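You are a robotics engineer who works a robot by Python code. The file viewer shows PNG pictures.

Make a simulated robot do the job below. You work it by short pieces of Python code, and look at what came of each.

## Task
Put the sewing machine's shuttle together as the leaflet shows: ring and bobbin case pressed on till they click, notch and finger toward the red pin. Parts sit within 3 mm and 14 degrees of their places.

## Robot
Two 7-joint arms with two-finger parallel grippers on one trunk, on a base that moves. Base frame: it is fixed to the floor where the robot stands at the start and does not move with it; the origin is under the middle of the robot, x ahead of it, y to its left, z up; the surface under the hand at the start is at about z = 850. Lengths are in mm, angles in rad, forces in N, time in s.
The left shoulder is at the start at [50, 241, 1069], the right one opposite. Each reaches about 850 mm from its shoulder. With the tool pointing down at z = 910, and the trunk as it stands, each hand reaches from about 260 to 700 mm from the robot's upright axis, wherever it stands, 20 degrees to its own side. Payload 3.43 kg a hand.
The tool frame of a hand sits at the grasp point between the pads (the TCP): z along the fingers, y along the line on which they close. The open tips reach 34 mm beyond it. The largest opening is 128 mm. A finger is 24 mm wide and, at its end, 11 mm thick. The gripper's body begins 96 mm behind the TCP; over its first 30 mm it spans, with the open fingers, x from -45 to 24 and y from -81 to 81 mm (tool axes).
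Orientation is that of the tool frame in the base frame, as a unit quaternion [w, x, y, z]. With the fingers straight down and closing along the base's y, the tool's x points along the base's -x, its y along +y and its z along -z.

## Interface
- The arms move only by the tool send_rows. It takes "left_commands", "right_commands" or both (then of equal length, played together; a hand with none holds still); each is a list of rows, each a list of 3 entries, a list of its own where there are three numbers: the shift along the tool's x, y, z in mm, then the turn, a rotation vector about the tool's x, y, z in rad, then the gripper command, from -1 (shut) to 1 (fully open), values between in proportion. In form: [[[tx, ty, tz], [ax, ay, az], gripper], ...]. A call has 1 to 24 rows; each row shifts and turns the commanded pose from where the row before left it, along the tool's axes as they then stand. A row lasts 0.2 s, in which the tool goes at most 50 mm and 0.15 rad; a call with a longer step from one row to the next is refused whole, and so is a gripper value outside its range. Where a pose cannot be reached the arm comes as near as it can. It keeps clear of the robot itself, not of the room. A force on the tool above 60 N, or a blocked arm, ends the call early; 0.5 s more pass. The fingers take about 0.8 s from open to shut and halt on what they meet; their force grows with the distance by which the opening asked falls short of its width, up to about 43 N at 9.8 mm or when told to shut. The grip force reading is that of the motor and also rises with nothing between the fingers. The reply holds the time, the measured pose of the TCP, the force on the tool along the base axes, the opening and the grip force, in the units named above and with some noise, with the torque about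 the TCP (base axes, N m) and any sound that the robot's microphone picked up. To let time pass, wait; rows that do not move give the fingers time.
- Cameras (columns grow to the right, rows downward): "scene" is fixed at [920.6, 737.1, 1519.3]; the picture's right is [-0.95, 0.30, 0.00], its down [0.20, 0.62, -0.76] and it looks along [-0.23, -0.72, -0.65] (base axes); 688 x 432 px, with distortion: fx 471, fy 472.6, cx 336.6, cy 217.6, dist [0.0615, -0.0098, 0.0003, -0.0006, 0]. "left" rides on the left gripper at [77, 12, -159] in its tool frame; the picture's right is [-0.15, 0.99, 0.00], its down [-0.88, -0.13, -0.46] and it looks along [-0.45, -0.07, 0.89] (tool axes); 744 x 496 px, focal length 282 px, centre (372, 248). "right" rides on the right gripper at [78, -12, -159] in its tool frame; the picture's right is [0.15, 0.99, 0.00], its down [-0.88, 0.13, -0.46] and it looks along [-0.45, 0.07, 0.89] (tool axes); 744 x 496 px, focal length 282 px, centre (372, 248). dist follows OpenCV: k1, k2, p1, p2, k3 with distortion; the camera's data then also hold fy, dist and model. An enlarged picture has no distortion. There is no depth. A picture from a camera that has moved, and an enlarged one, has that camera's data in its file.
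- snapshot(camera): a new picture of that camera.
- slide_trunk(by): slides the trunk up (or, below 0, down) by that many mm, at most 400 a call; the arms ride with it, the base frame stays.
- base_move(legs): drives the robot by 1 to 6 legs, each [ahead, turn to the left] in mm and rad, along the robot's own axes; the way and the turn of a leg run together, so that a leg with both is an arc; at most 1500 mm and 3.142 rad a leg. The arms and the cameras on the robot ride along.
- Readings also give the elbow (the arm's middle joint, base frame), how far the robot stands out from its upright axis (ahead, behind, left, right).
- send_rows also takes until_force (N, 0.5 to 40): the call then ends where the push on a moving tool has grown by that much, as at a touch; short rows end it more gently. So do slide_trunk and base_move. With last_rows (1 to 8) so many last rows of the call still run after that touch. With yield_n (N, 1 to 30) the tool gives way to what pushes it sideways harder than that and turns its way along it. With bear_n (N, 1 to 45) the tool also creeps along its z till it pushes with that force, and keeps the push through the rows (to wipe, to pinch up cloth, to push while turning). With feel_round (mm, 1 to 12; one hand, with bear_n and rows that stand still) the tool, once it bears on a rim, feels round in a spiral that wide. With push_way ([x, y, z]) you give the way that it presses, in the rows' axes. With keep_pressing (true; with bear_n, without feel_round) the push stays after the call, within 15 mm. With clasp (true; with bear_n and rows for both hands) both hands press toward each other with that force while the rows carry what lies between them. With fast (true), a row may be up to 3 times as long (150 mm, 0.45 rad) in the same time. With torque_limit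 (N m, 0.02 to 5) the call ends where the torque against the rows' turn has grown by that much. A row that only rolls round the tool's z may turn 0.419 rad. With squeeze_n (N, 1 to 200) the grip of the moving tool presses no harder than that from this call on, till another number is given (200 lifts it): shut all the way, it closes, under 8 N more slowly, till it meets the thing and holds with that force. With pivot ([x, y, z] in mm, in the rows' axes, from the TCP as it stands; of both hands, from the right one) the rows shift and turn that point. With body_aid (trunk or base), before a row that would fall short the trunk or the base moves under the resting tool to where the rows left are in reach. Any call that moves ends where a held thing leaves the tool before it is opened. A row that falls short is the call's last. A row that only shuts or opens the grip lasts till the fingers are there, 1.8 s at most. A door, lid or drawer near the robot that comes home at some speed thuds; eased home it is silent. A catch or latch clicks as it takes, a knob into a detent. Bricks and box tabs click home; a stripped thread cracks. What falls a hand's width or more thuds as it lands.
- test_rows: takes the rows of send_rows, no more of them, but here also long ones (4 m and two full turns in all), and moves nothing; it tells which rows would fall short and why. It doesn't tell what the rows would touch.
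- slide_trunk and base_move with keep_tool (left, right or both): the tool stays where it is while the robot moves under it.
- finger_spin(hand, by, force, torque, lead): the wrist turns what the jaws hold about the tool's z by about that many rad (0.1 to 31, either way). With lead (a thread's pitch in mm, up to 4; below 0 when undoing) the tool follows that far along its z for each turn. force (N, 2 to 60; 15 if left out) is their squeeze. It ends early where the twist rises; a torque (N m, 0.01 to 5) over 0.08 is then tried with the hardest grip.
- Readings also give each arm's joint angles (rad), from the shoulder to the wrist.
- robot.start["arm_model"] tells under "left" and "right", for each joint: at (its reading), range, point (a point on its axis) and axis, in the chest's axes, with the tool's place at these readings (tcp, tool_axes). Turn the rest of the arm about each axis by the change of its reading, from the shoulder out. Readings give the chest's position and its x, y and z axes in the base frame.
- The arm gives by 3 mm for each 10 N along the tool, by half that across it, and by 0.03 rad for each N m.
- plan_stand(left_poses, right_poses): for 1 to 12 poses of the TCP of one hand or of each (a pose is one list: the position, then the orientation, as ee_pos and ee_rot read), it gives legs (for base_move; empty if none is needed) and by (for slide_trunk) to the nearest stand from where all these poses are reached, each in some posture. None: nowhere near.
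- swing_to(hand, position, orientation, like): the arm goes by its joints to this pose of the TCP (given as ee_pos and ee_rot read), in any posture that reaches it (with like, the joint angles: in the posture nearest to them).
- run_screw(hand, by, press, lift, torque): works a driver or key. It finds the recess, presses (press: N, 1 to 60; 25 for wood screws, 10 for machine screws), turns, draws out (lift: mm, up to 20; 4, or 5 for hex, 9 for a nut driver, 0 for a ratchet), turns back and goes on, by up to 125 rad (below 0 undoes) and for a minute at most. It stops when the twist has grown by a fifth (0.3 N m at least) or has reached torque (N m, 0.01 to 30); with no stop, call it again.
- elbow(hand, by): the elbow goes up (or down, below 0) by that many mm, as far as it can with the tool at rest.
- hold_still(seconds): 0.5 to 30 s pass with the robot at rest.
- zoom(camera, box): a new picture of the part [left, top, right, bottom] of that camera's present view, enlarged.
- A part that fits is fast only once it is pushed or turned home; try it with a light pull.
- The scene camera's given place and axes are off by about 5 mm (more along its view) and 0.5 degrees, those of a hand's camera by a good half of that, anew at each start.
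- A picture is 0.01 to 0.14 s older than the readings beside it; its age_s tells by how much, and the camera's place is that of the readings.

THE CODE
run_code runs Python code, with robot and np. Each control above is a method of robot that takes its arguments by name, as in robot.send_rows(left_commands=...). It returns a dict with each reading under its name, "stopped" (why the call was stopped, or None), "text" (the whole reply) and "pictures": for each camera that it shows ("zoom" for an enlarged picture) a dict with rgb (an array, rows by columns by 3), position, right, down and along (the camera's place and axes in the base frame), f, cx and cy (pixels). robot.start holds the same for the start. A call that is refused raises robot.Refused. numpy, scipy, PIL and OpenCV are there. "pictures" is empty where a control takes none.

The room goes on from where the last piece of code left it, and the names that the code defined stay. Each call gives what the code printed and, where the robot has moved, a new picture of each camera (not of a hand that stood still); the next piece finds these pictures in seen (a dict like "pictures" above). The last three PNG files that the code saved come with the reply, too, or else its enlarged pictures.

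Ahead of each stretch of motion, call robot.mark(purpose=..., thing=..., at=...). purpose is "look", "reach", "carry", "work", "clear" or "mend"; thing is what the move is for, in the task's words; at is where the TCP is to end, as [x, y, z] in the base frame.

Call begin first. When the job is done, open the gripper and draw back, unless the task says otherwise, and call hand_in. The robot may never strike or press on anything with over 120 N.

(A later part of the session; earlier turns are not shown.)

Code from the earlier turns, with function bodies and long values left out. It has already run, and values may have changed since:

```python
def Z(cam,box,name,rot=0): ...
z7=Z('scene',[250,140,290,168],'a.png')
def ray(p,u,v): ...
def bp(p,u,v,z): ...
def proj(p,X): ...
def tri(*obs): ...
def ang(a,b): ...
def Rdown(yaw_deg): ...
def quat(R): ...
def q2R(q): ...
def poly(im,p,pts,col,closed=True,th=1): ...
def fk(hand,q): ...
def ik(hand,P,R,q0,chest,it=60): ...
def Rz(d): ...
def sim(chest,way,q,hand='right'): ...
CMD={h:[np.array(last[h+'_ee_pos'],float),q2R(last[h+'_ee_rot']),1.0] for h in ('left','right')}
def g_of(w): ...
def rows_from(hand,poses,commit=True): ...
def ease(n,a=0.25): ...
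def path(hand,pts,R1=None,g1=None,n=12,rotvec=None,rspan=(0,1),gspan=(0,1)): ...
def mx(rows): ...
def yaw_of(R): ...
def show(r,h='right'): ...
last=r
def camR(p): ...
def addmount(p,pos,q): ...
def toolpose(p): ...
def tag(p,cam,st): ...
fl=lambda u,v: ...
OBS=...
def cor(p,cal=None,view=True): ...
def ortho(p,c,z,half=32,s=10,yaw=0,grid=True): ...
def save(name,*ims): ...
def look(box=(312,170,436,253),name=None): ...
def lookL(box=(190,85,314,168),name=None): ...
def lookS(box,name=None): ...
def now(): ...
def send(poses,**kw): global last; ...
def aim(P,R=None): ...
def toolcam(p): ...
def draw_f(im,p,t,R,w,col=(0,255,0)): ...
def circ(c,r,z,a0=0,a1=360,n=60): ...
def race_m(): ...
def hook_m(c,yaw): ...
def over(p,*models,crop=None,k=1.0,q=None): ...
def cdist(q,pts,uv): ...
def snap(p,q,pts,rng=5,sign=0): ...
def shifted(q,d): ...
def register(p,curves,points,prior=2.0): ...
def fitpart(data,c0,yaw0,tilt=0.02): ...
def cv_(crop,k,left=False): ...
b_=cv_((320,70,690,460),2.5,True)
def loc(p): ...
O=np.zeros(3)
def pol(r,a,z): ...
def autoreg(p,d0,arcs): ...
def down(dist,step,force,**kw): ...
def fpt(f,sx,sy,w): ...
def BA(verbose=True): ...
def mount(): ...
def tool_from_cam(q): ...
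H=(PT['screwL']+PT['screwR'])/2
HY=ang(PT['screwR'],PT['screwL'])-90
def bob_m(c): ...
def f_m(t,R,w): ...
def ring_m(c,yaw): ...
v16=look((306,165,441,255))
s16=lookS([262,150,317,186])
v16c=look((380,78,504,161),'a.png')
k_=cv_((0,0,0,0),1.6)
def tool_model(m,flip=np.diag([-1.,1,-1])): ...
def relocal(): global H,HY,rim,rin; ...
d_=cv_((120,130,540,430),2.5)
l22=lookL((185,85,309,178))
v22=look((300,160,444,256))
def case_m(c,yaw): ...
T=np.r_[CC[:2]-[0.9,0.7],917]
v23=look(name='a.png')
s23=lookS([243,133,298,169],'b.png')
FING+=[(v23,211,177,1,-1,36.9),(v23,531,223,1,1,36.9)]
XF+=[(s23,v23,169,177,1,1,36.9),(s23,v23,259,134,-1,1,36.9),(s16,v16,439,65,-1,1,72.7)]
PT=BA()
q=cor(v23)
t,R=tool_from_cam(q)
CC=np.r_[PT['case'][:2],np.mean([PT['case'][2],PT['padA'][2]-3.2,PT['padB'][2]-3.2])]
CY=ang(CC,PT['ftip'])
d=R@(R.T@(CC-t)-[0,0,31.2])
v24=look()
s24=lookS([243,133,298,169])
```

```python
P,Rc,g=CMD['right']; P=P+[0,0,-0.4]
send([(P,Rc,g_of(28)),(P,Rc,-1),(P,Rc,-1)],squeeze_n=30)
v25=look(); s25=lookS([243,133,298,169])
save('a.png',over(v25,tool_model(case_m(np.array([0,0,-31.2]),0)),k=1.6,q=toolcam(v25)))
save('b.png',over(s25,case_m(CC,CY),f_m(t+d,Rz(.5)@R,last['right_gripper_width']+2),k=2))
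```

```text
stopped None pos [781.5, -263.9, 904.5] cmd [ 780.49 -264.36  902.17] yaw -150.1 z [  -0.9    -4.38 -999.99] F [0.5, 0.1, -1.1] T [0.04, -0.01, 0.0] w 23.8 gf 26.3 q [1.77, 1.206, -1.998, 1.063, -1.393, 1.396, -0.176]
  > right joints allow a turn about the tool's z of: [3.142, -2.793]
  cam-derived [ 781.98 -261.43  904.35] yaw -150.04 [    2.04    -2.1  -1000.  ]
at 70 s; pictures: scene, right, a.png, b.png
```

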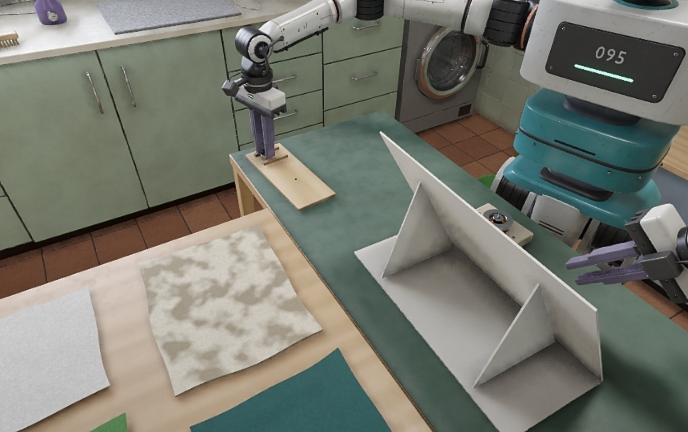

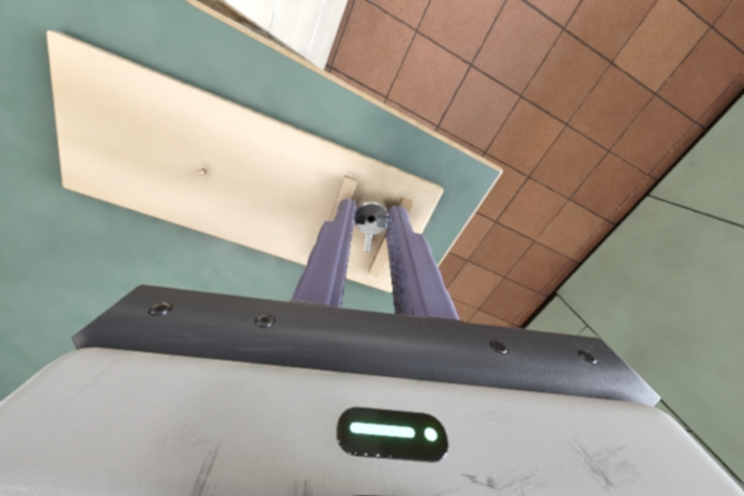

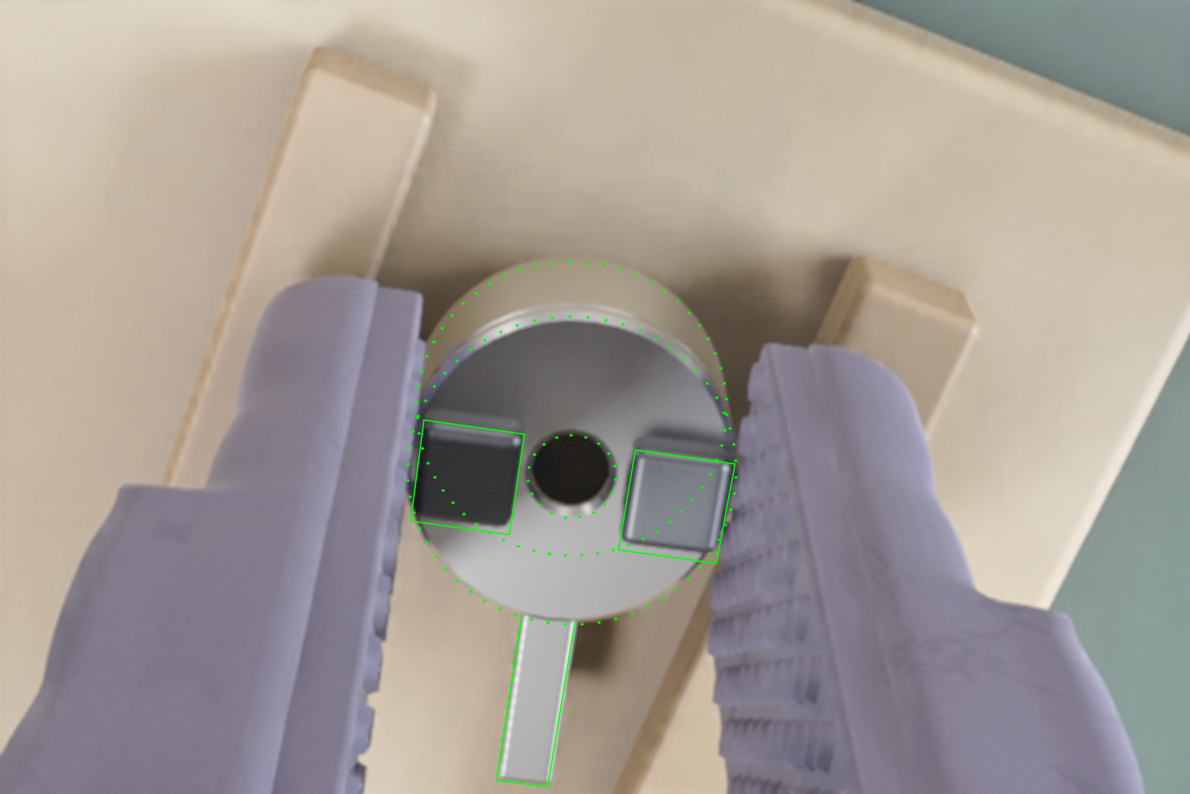

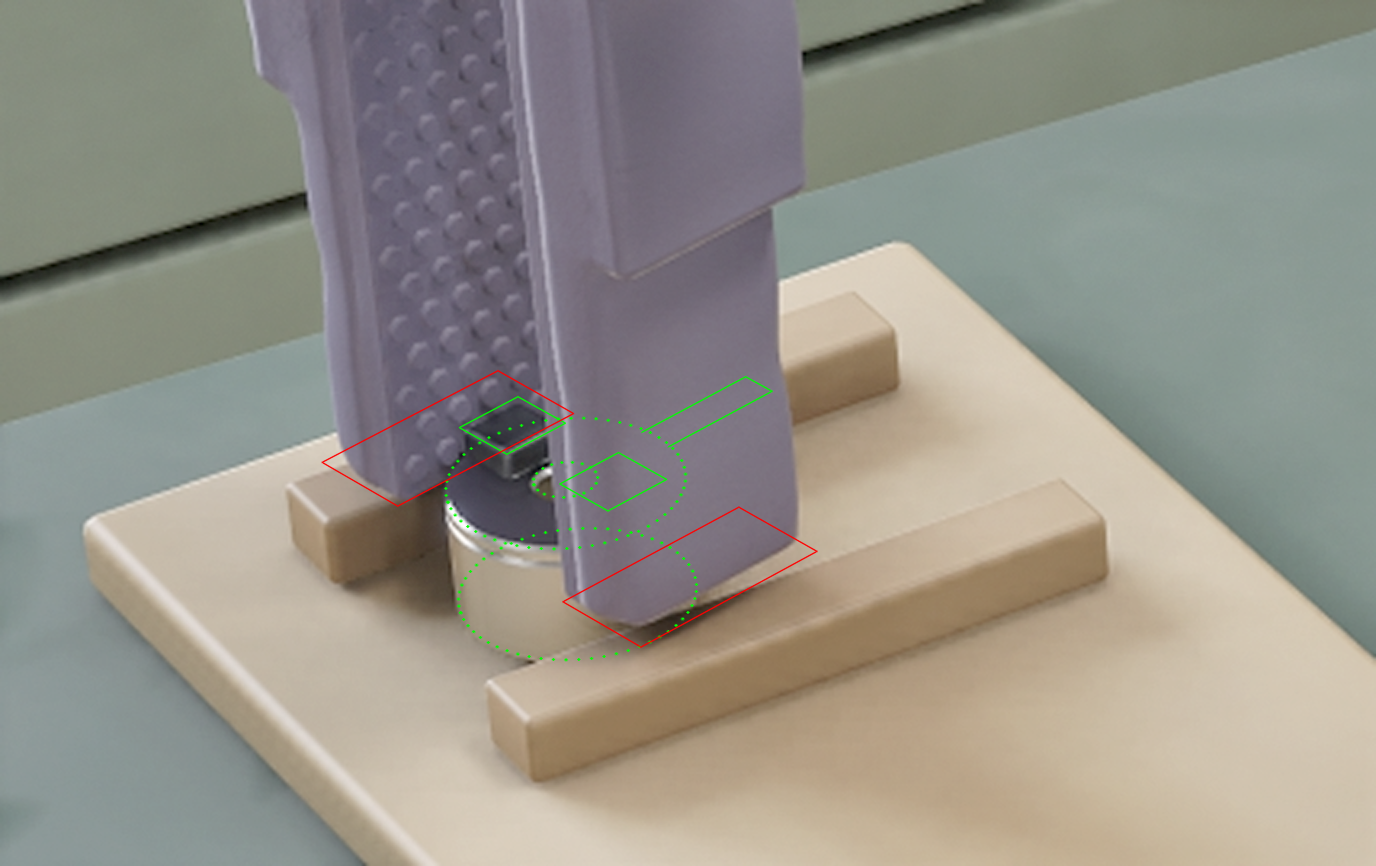

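```python
relocal()
p0,R0,_=CMD['right']; T=np.array([380.0,141.7,942.8])
robot.mark(purpose="carry",thing="bobbin case",at=T.tolist())
r=send(path('right',[p0+[0,0,26]],None,None,n=4))
v26=look()
save('a.png',over(v26,tool_model(case_m(np.array([0,0,-31.2]),0)),k=1.6,q=toolcam(v26)))
dR=register(v22,[],[(PT['screwL'],proj(cor(v22),PT['screwL'])[0])],prior=.8)
save('b.png',ortho(v22,H,898,48,8,HY))
```

```text
[382.09 143.72 876.23] 16.623965815090642
left shift [-0.22  0.46  0.14] rms 0.95
scene shift [0.02 0.49 0.01] rms 1.16
stopped None pos [780.9, -266.4, 930.7] cmd [ 780.49 -264.36  928.17] yaw -150.1 z [   1.03   -3.87 -999.99] F [-0.4, -0.4, 0.0] T [-0.01, 0.0, -0.02] w 23.8 gf 26.4 q [1.82, 1.215, -1.977, 1.068, -1.415, 1.463, -0.175]
  > right joints allow a turn about the tool's z of: [3.142, -2.793]
  cam-derived [ 780.6  -262.82  929.84] yaw -150.06 [   1.6    -3.43 -999.99]
right shift [0. 0. 0.] rms 0.0
at 71 s; pictures: scene, right, a.png, b.png
```

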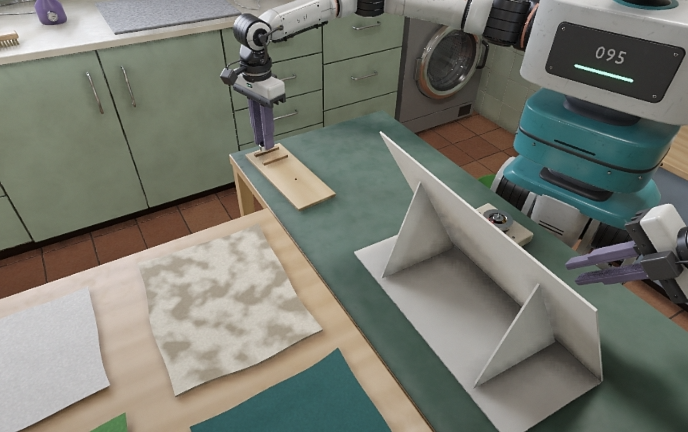

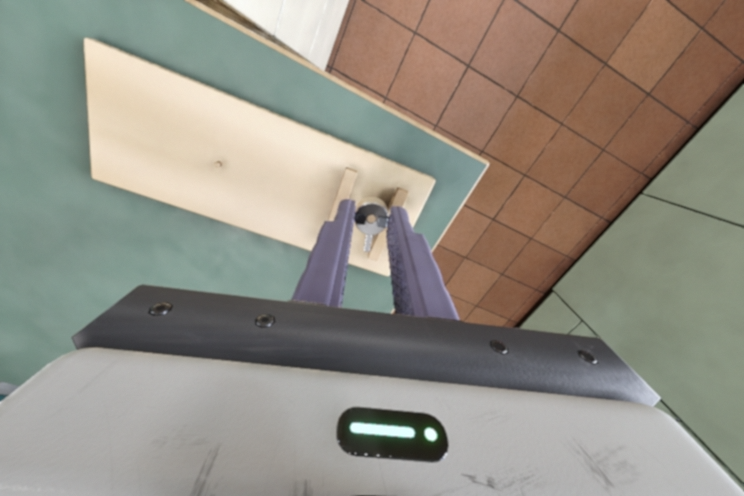

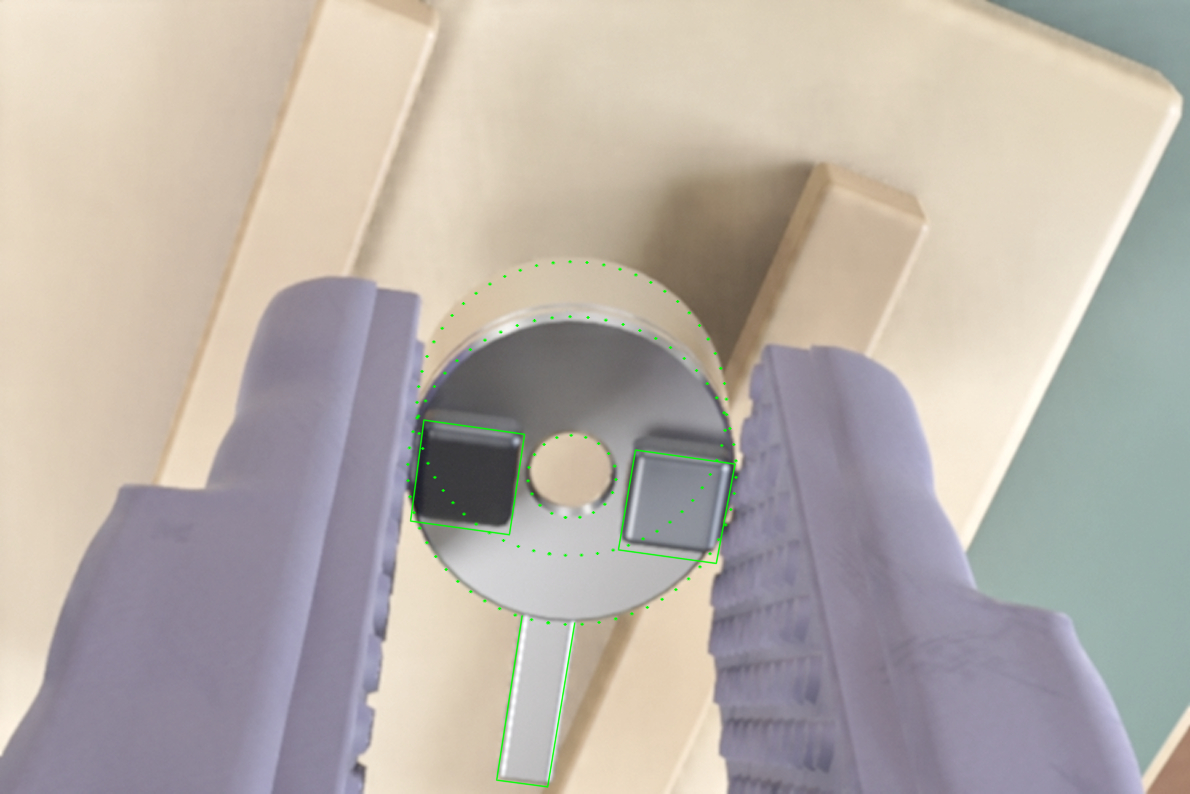

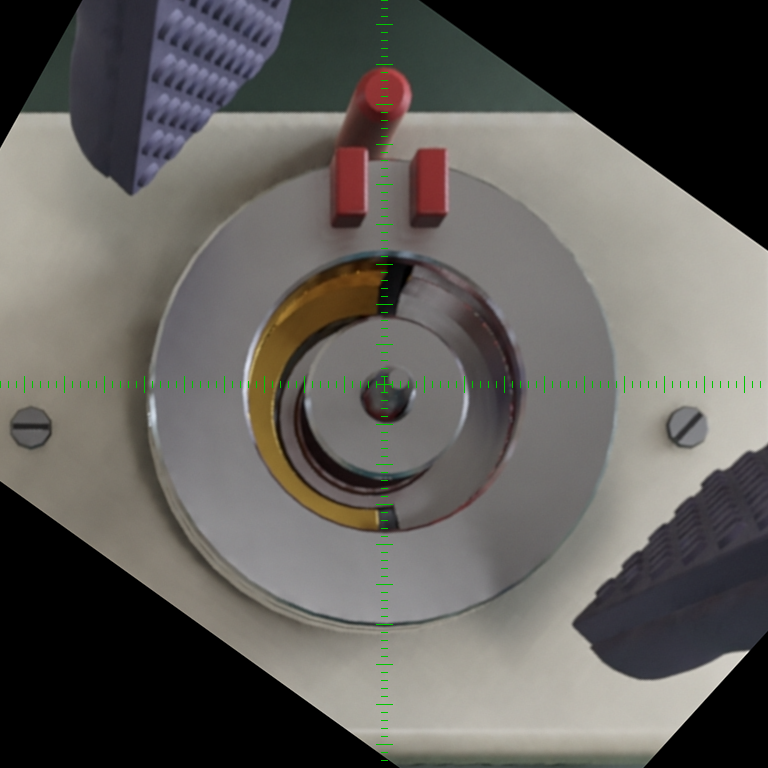

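```python
p0,R0,_=CMD['right']; dy=166.5
pp=path('right',[[745,-245,958],[500,-64,978],[402,45,978],[381,133,968],[380,141.7,956],T],None,None,n=24)
w=np.r_[.25,.6,.9,np.ones(17),.9,.6,.3,.05]; a=np.cumsum(w)/w.sum()*dy
send([(p,Rz(ai)@R0,g) for (p,_,g),ai in zip(pp,a)])
v27=look((294,170,450,274)); l27=lookL((185,85,309,178)); s27=lookS([470,192,530,232])
cc=np.r_[PT['post3'][:2],912.2]; rc=np.r_[H[:2],893]
save('a.png',over(v27,tool_model(case_m(np.array([0,0,-31.2]),0)),k=1.6,q=toolcam(v27)))
save('b.png',over(l27,ring_m(rc,HY),case_m(cc,HY),k=2.5,crop=(320,70,690,460),q=loc(l27)))
save('c.png',over(s27,ring_m(rc,HY),case_m(cc,HY),k=2.5,crop=(120,130,540,430),q=loc(s27)))
```

```text
stopped None pos [381.1, 142.0, 943.0] cmd [380.  141.7 942.8] yaw 16.3 z [   -2.26     1.7  -1000.  ] F [0.0, -0.3, -0.2] T [0.01, -0.02, -0.01] w 23.8 gf 26.0 q [1.836, 0.377, -1.796, 2.117, -1.421, 1.337, -1.211]
  > right joints allow a turn about the tool's z of: [5.061, -1.745]
  cam-derived [380.81 142.91 944.31] yaw 16.25 [  -4.05    0.78 -999.99]
at 76 s; pictures: scene, right, a.png, b.png, c.png
```

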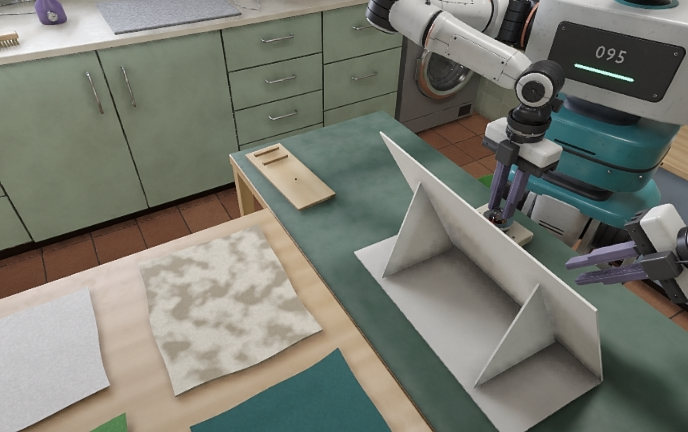

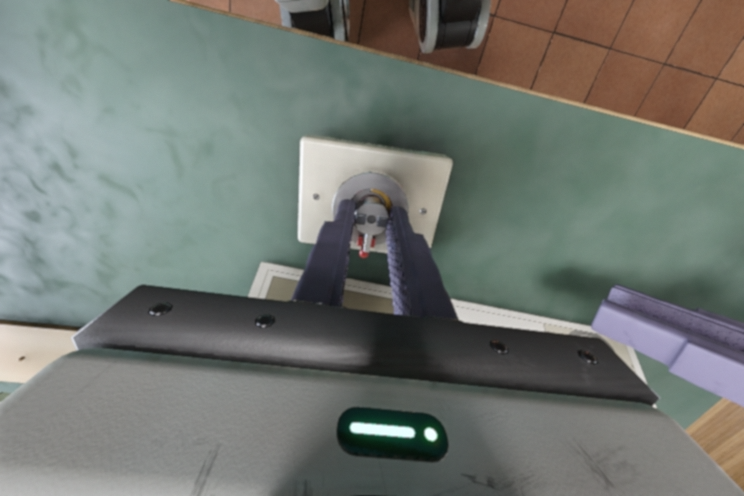

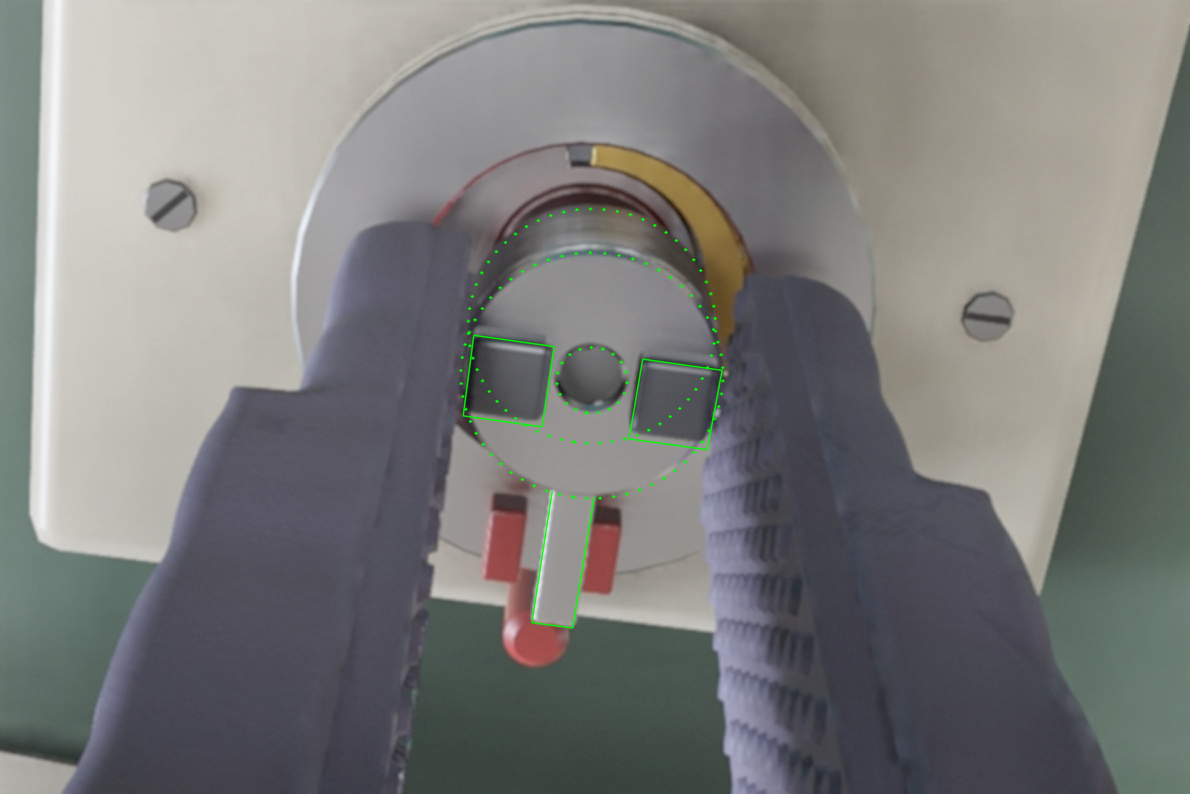

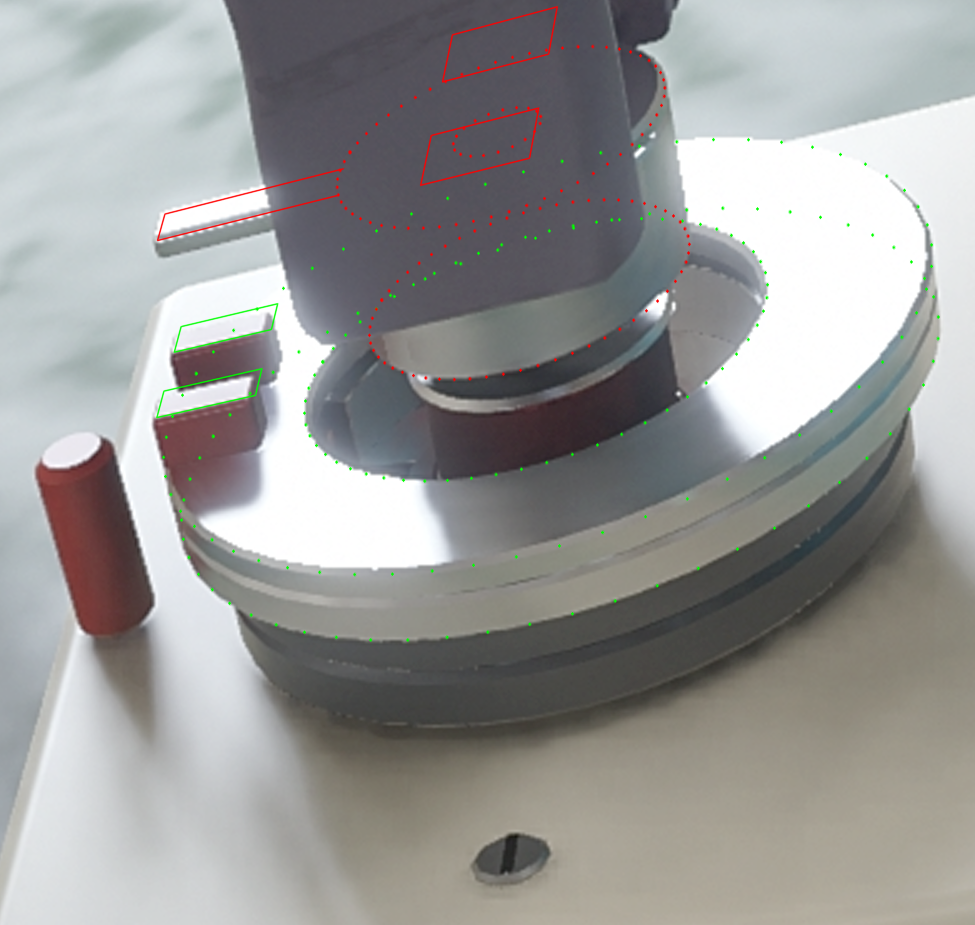

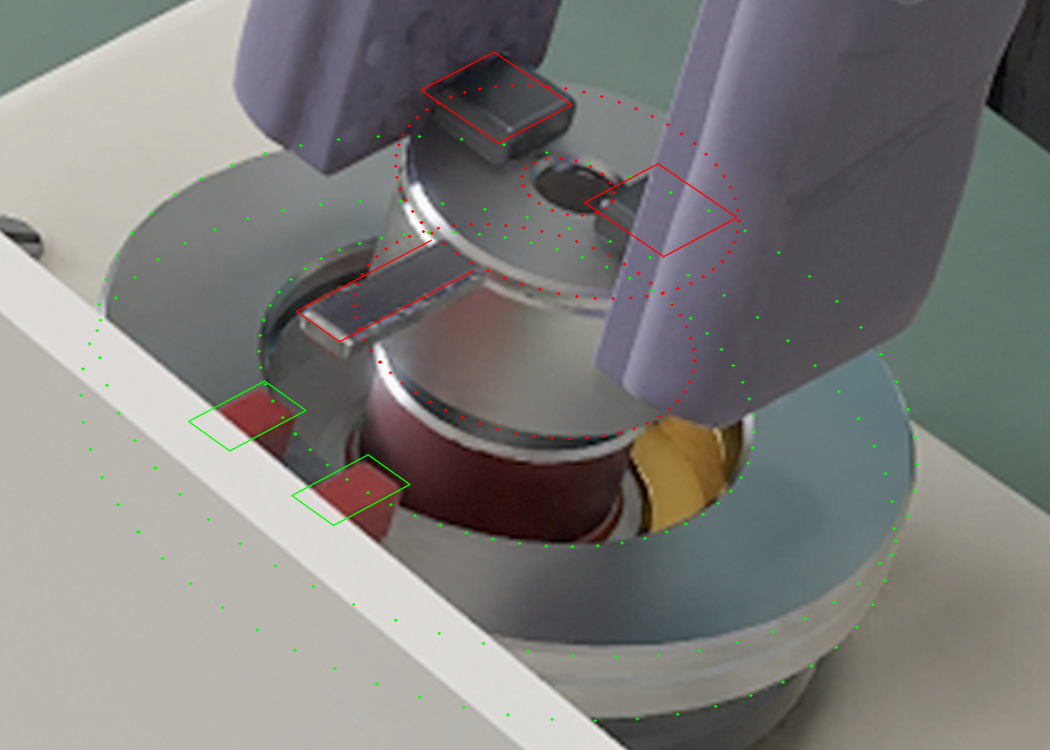

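```python
dR=register(v27,[],[(PT['screwL'],k_(988,316)),(PT['screwR'],k_(170,205)),(PT['pin'],k_(535,641))],prior=0.8)
q=shifted(cor(v27),dR)
cb=circ(O,12.35,-14,n=90); ct=circ(O,12.3,-.4,n=90)
data=[(q,[(cb,[k_(590,205),k_(520,225),k_(665,230)]),(ct,[k_(585,495),k_(500,462),k_(670,465)])],[([0,0,0],k_(591,377)),([26.7,0,-.9],k_(553,624)),([0,7.8,3.2],k_(675,402)),([0,-7.8,3.2],k_(507,379))]),
(loc(l27),[(cb,[b_(400,372),b_(470,378),b_(580,348),b_(670,288)]),(ct,[b_(664,85),b_(645,53)])],[([26.7,2.05,-.9],b_(154,239))]),
(loc(s27),[(cb,[d_(450,414),d_(550,439),d_(630,427)]),(ct,[d_(396,165),d_(600,94),d_(660,120)])],[([0,0,0],d_(573,185)),([26.7,0,-.9],d_(322,327)),([0,-7.8,3.2],d_(502,96))])]
x=fitpart(data,cc,HY)
for i in range(3): fitpart(data[:i]+data[i+1:],cc,HY)
nt=(bp(q,*k_(504,546),898)+bp(q,*k_(601,558),898))/2
print('post',PT['post3'],'notch',nt,ang(PT['post3'],nt),'bobbin c',bp(loc(l22),*b_(541,333),894.4))
print('case-post',x[:2]-PT['post3'][:2])
```

```text
right shift [0.62 1.15 0.04] rms 0.79
part [381.42 143.84 912.52] yaw 16.7 tilt deg [-0.32  0.01] off [-0.66  0.12] rms 0.97
part [381.58 143.58 912.42] yaw 16.9 tilt deg [-0.54 -0.26] off [-0.51 -0.13] rms 0.64
part [381.43 143.87 912.43] yaw 16.7 tilt deg [-0.53 -0.03] off [-0.65  0.15] rms 1.0
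part [381.26 143.97 912.73] yaw 16.7 tilt deg [-0.61 -0.05] off [-0.82  0.25] rms 0.61
post [381.64 143.33 900.51] notch [405.85 150.95 898.  ] 17.477829876414564 bobbin c [380.74 143.61 894.4 ]
case-post [-0.21  0.51]
at 76 s; pictures: none, as the robot has not moved
```

```python
P,R,g=CMD['right']; P1=P+[0.1,-0.35,-1.0]; R1=Rz(0.5)@R
robot.mark(purpose="carry",thing="bobbin case",at=[381,142,928])
poses=[(P1+[0,0,-1.0*i],R1,g) for i in range(18)]
r=send(poses,until_force=5)
v28=look((294,170,450,274)); l28=lookL((185,85,309,178)); s28=lookS([470,192,530,232])
cc=np.r_[PT['post3'][:2],896.8]
save('a.png',over(v28,tool_model(case_m(np.array([0,0,-31.2]),0)),k=1.6,q=toolcam(v28)))
save('b.png',over(l28,ring_m(rc,HY),case_m(cc,HY),k=2.5,crop=(320,70,690,460),q=loc(l28)))
save('c.png',over(s28,ring_m(rc,HY),case_m(cc,HY),k=2.5,crop=(120,130,540,430),q=loc(s28)))
```

```text
stopped stopped in row 17 (right hand): the force on the tool changed by as much as was asked; the commanded pose now lies on the row's line, as far along as the tool got pos [382.8, 142.6, 929.0] cmd [380.1  141.35 924.8 ] yaw 16.7 z [    0.     0. -1000.] F [0.3, 0.1, 0.6] T [0.04, 0.0, -0.01] w 23.8 gf 26.6 q [1.808, 0.375, -1.822, 2.117, -1.461, 1.318, -1.213]
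  > right joints allow a turn about the tool's z of: [5.061, -1.745]
  > heard: snap
  > stopped in row 17 (right hand): the force on the tool changed by as much as was asked; the commanded pose now lies on the row's line, as far along as the tool got
  cam-derived [382.07 141.64 928.85] yaw 16.75 [   -1.32     2.06 -1000.  ]
at 80 s; pictures: scene, right, a.png, b.png, c.png
```

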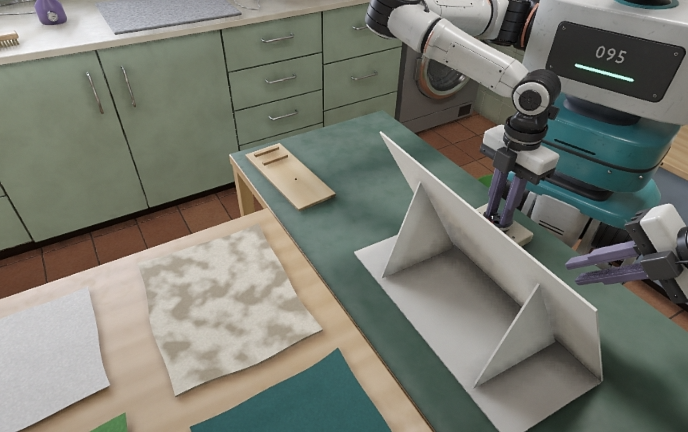

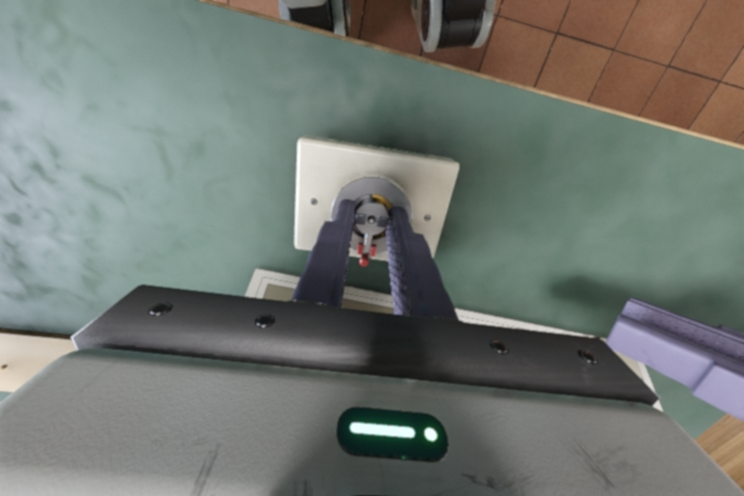

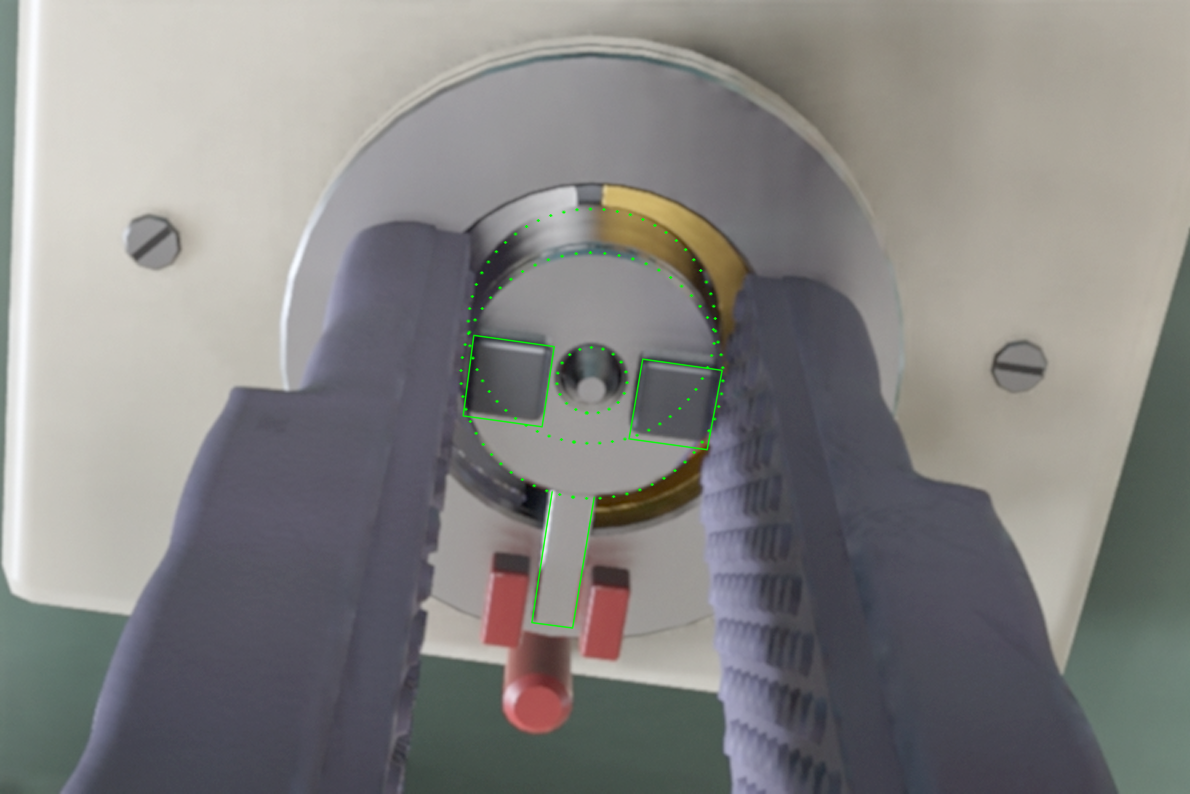

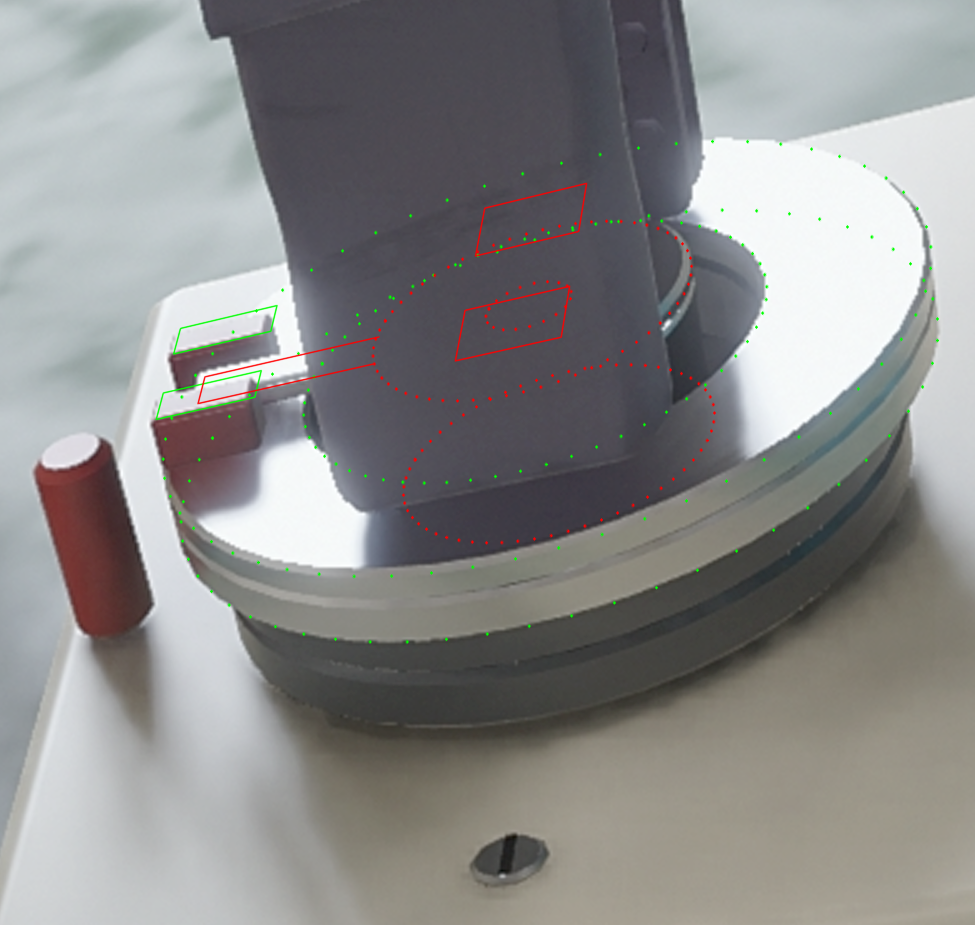

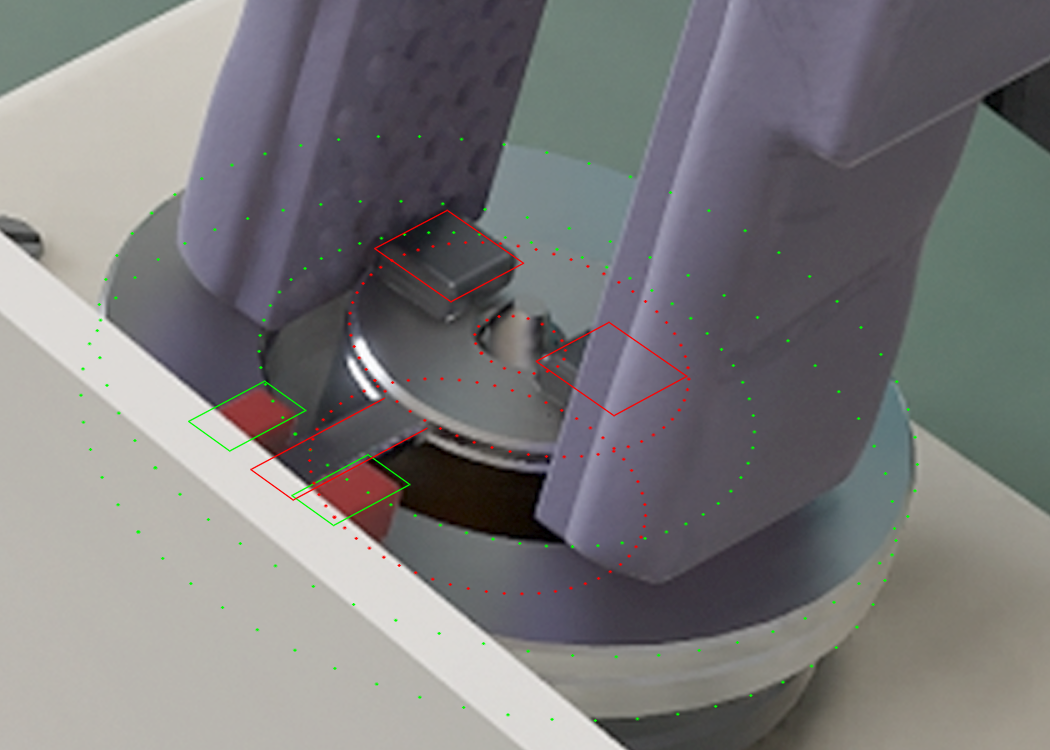

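```python
CMD['right'][0][2]=927.8
P,R,g=CMD['right']
robot.mark(purpose="work",thing="bobbin case",at=[382,142.5,928.5])
r=send([(P+[0,0,-z],R,g) for z in (1.5,3,3.8,3.8,3.8)])
r=send([(P+[0,0,-z],R,g) for z in (1.8,-0.3,-1.7,-1.7,-1.7,-1.7)])
v29=look((294,170,450,274)); l29=lookL((185,85,309,178))
save('a.png',over(v29,tool_model(case_m(np.array([0,0,-31.2]),0)),k=1.6,q=toolcam(v29)))
save('b.png',over(l29,ring_m(rc,HY),case_m(cc,HY),k=2.5,crop=(320,70,690,460),q=loc(l29)))
```

```text
stopped None pos [382.7, 142.6, 928.8] cmd [380.1  141.35 924.  ] yaw 16.8 z [   1.39    4.25 -999.99] F [0.5, 0.3, 10.0] T [-0.02, 0.03, 0.03] w 23.8 gf 26.1 q [1.806, 0.375, -1.822, 2.119, -1.466, 1.318, -1.211]
  > right joints allow a turn about the tool's z of: [5.061, -1.745]
  cam-derived [381.16 142.29 928.68] yaw 16.86 [  -0.32    4.04 -999.99]
stopped None pos [383.0, 142.4, 929.4] cmd [380.1  141.35 929.5 ] yaw 16.7 z [  -4.54    3.38 -999.98] F [0.2, 0.9, -4.2] T [0.07, 0.0, -0.02] w 23.8 gf 26.1 q [1.808, 0.377, -1.819, 2.119, -1.463, 1.319, -1.213]
  > right joints allow a turn about the tool's z of: [5.061, -1.745]
  cam-derived [382.29 142.11 929.4 ] yaw 16.70 [  -2.62    3.56 -999.99]
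at 83 s; pictures: scene, a.png, b.png
```

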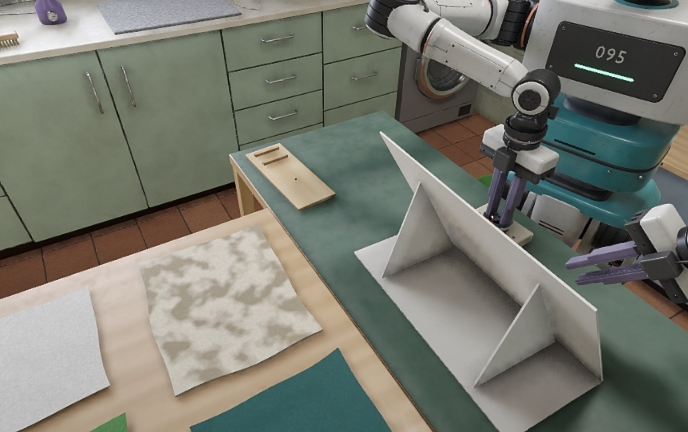

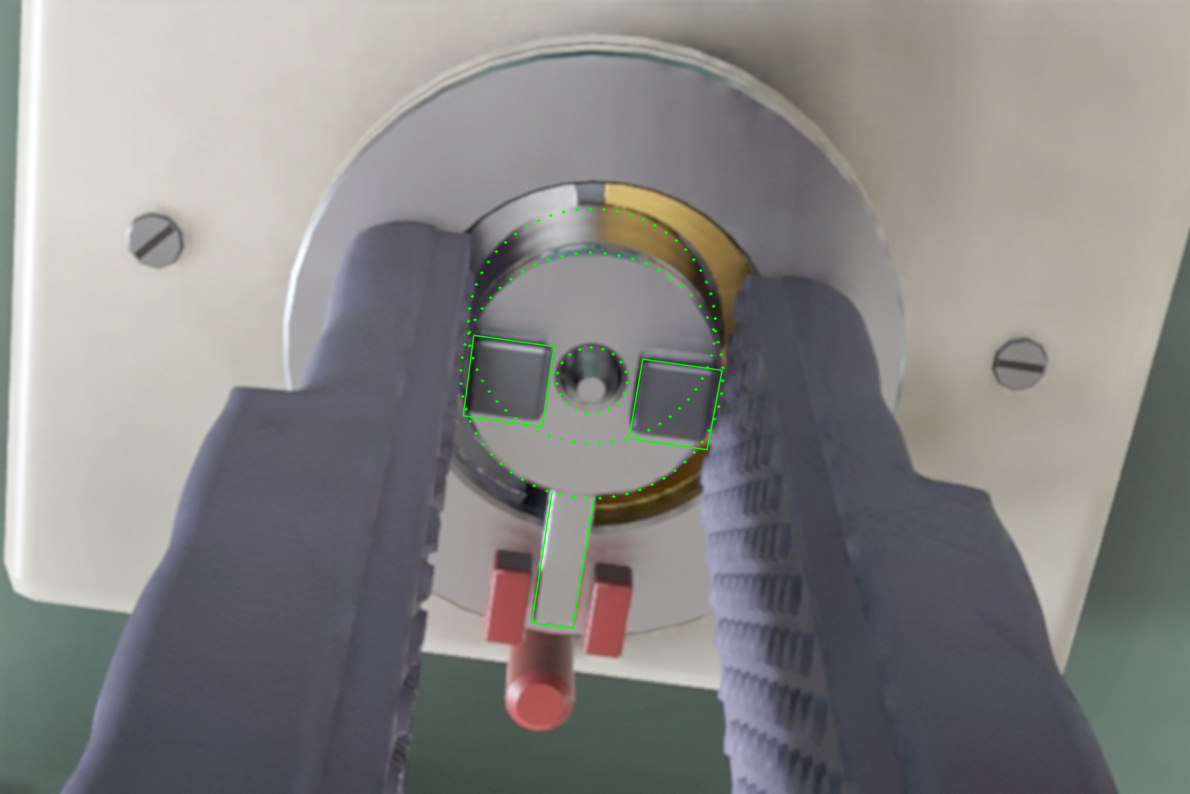

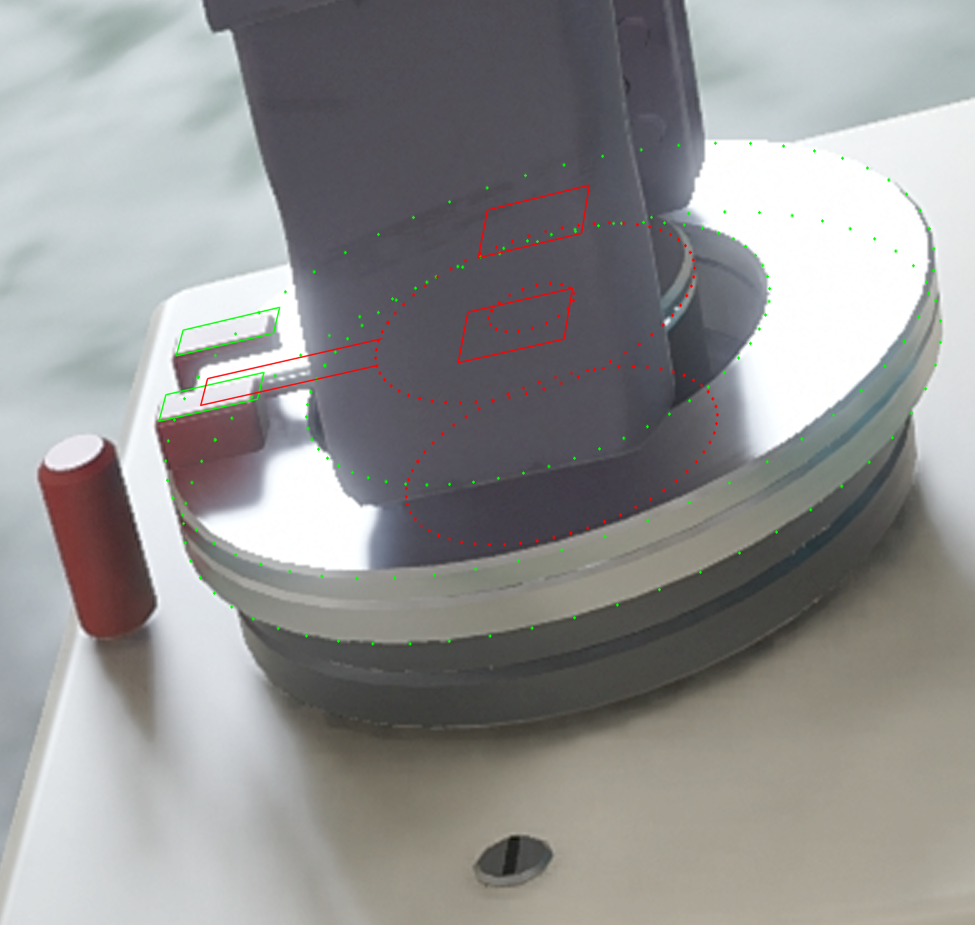

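```python
P,R,_=CMD['right']; P=P+[0,0,-1.7]; g=g_of(34)
robot.mark(purpose="clear",thing="bobbin case",at=[385,125,1050])
poses=[(P,R,-1),(P,R,g),(P,R,g),(P+[0,0,4],R,g),(P+[0,0,14],R,g),(P+[0,0,32],R,g_of(50)),(P+[1,-3,58],R,g_of(80)),(P+[3,-9,86],R,g_of(110)),(P+[4,-14,110],R,1),(P+[5,-16,122],R,1)]
lrows=[[[0,0,0],[0,0,0],float(x)] for x in np.r_[[g_of(20)]*5,np.linspace(-0.4,1,5)]]
r=send(poses,left_commands=lrows); show(r,'left')
print(proj(cor(look((0,0,744,496))),H))
l30=lookL((185,85,309,178)); s30=lookS([470,192,530,232],'c.png')
u,v=proj(cor(look((0,0,744,496))),np.r_[H[:2],890])[0]
v30=look((int(u-62),int(v-41),int(u+62),int(v+42)))
save('a.png',ortho(v30,H,895,50,8,HY))
save('b.png',over(l30,ring_m(rc,HY),case_m(cc,HY),k=2.5,crop=(320,70,690,460),q=loc(l30)))
```

```text
stopped None pos [388.1, 125.3, 1050.4] cmd [ 385.1   125.35 1049.8 ] yaw 17.0 z [   -2.27     1.68 -1000.  ] F [1.3, 0.4, 0.8] T [-0.03, 0.0, -0.02] w 127.9 gf 0.1 q [2.009, 0.468, -1.604, 2.093, -1.148, 1.52, -1.311]
  > left joints allow a turn about the tool's z of: [3.665, -2.443]
  > right joints allow a turn about the tool's z of: [5.236, -1.745]
  cam-derived [ 388.08  125.51 1051.  ] yaw 16.86 [   -2.13     2.31 -1000.  ]
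stopped None pos [357.4, 351.5, 954.1] cmd [356.86 351.58 955.91] yaw 25.0 z [ 268.52 -583.62 -766.34] F [-0.5, -0.6, 0.0] T [0.01, -0.01, 0.0] w 127.8 gf 0.1 q [1.422, 1.121, -1.517, 1.962, 2.044, -1.075, 0.6]
  > left joints allow a turn about the tool's z of: [3.665, -2.443]
  > right joints allow a turn about the tool's z of: [5.236, -1.745]
[[386.78 176.67]]
at 86 s; pictures: scene, right, left, c.png, a.png, b.png
```

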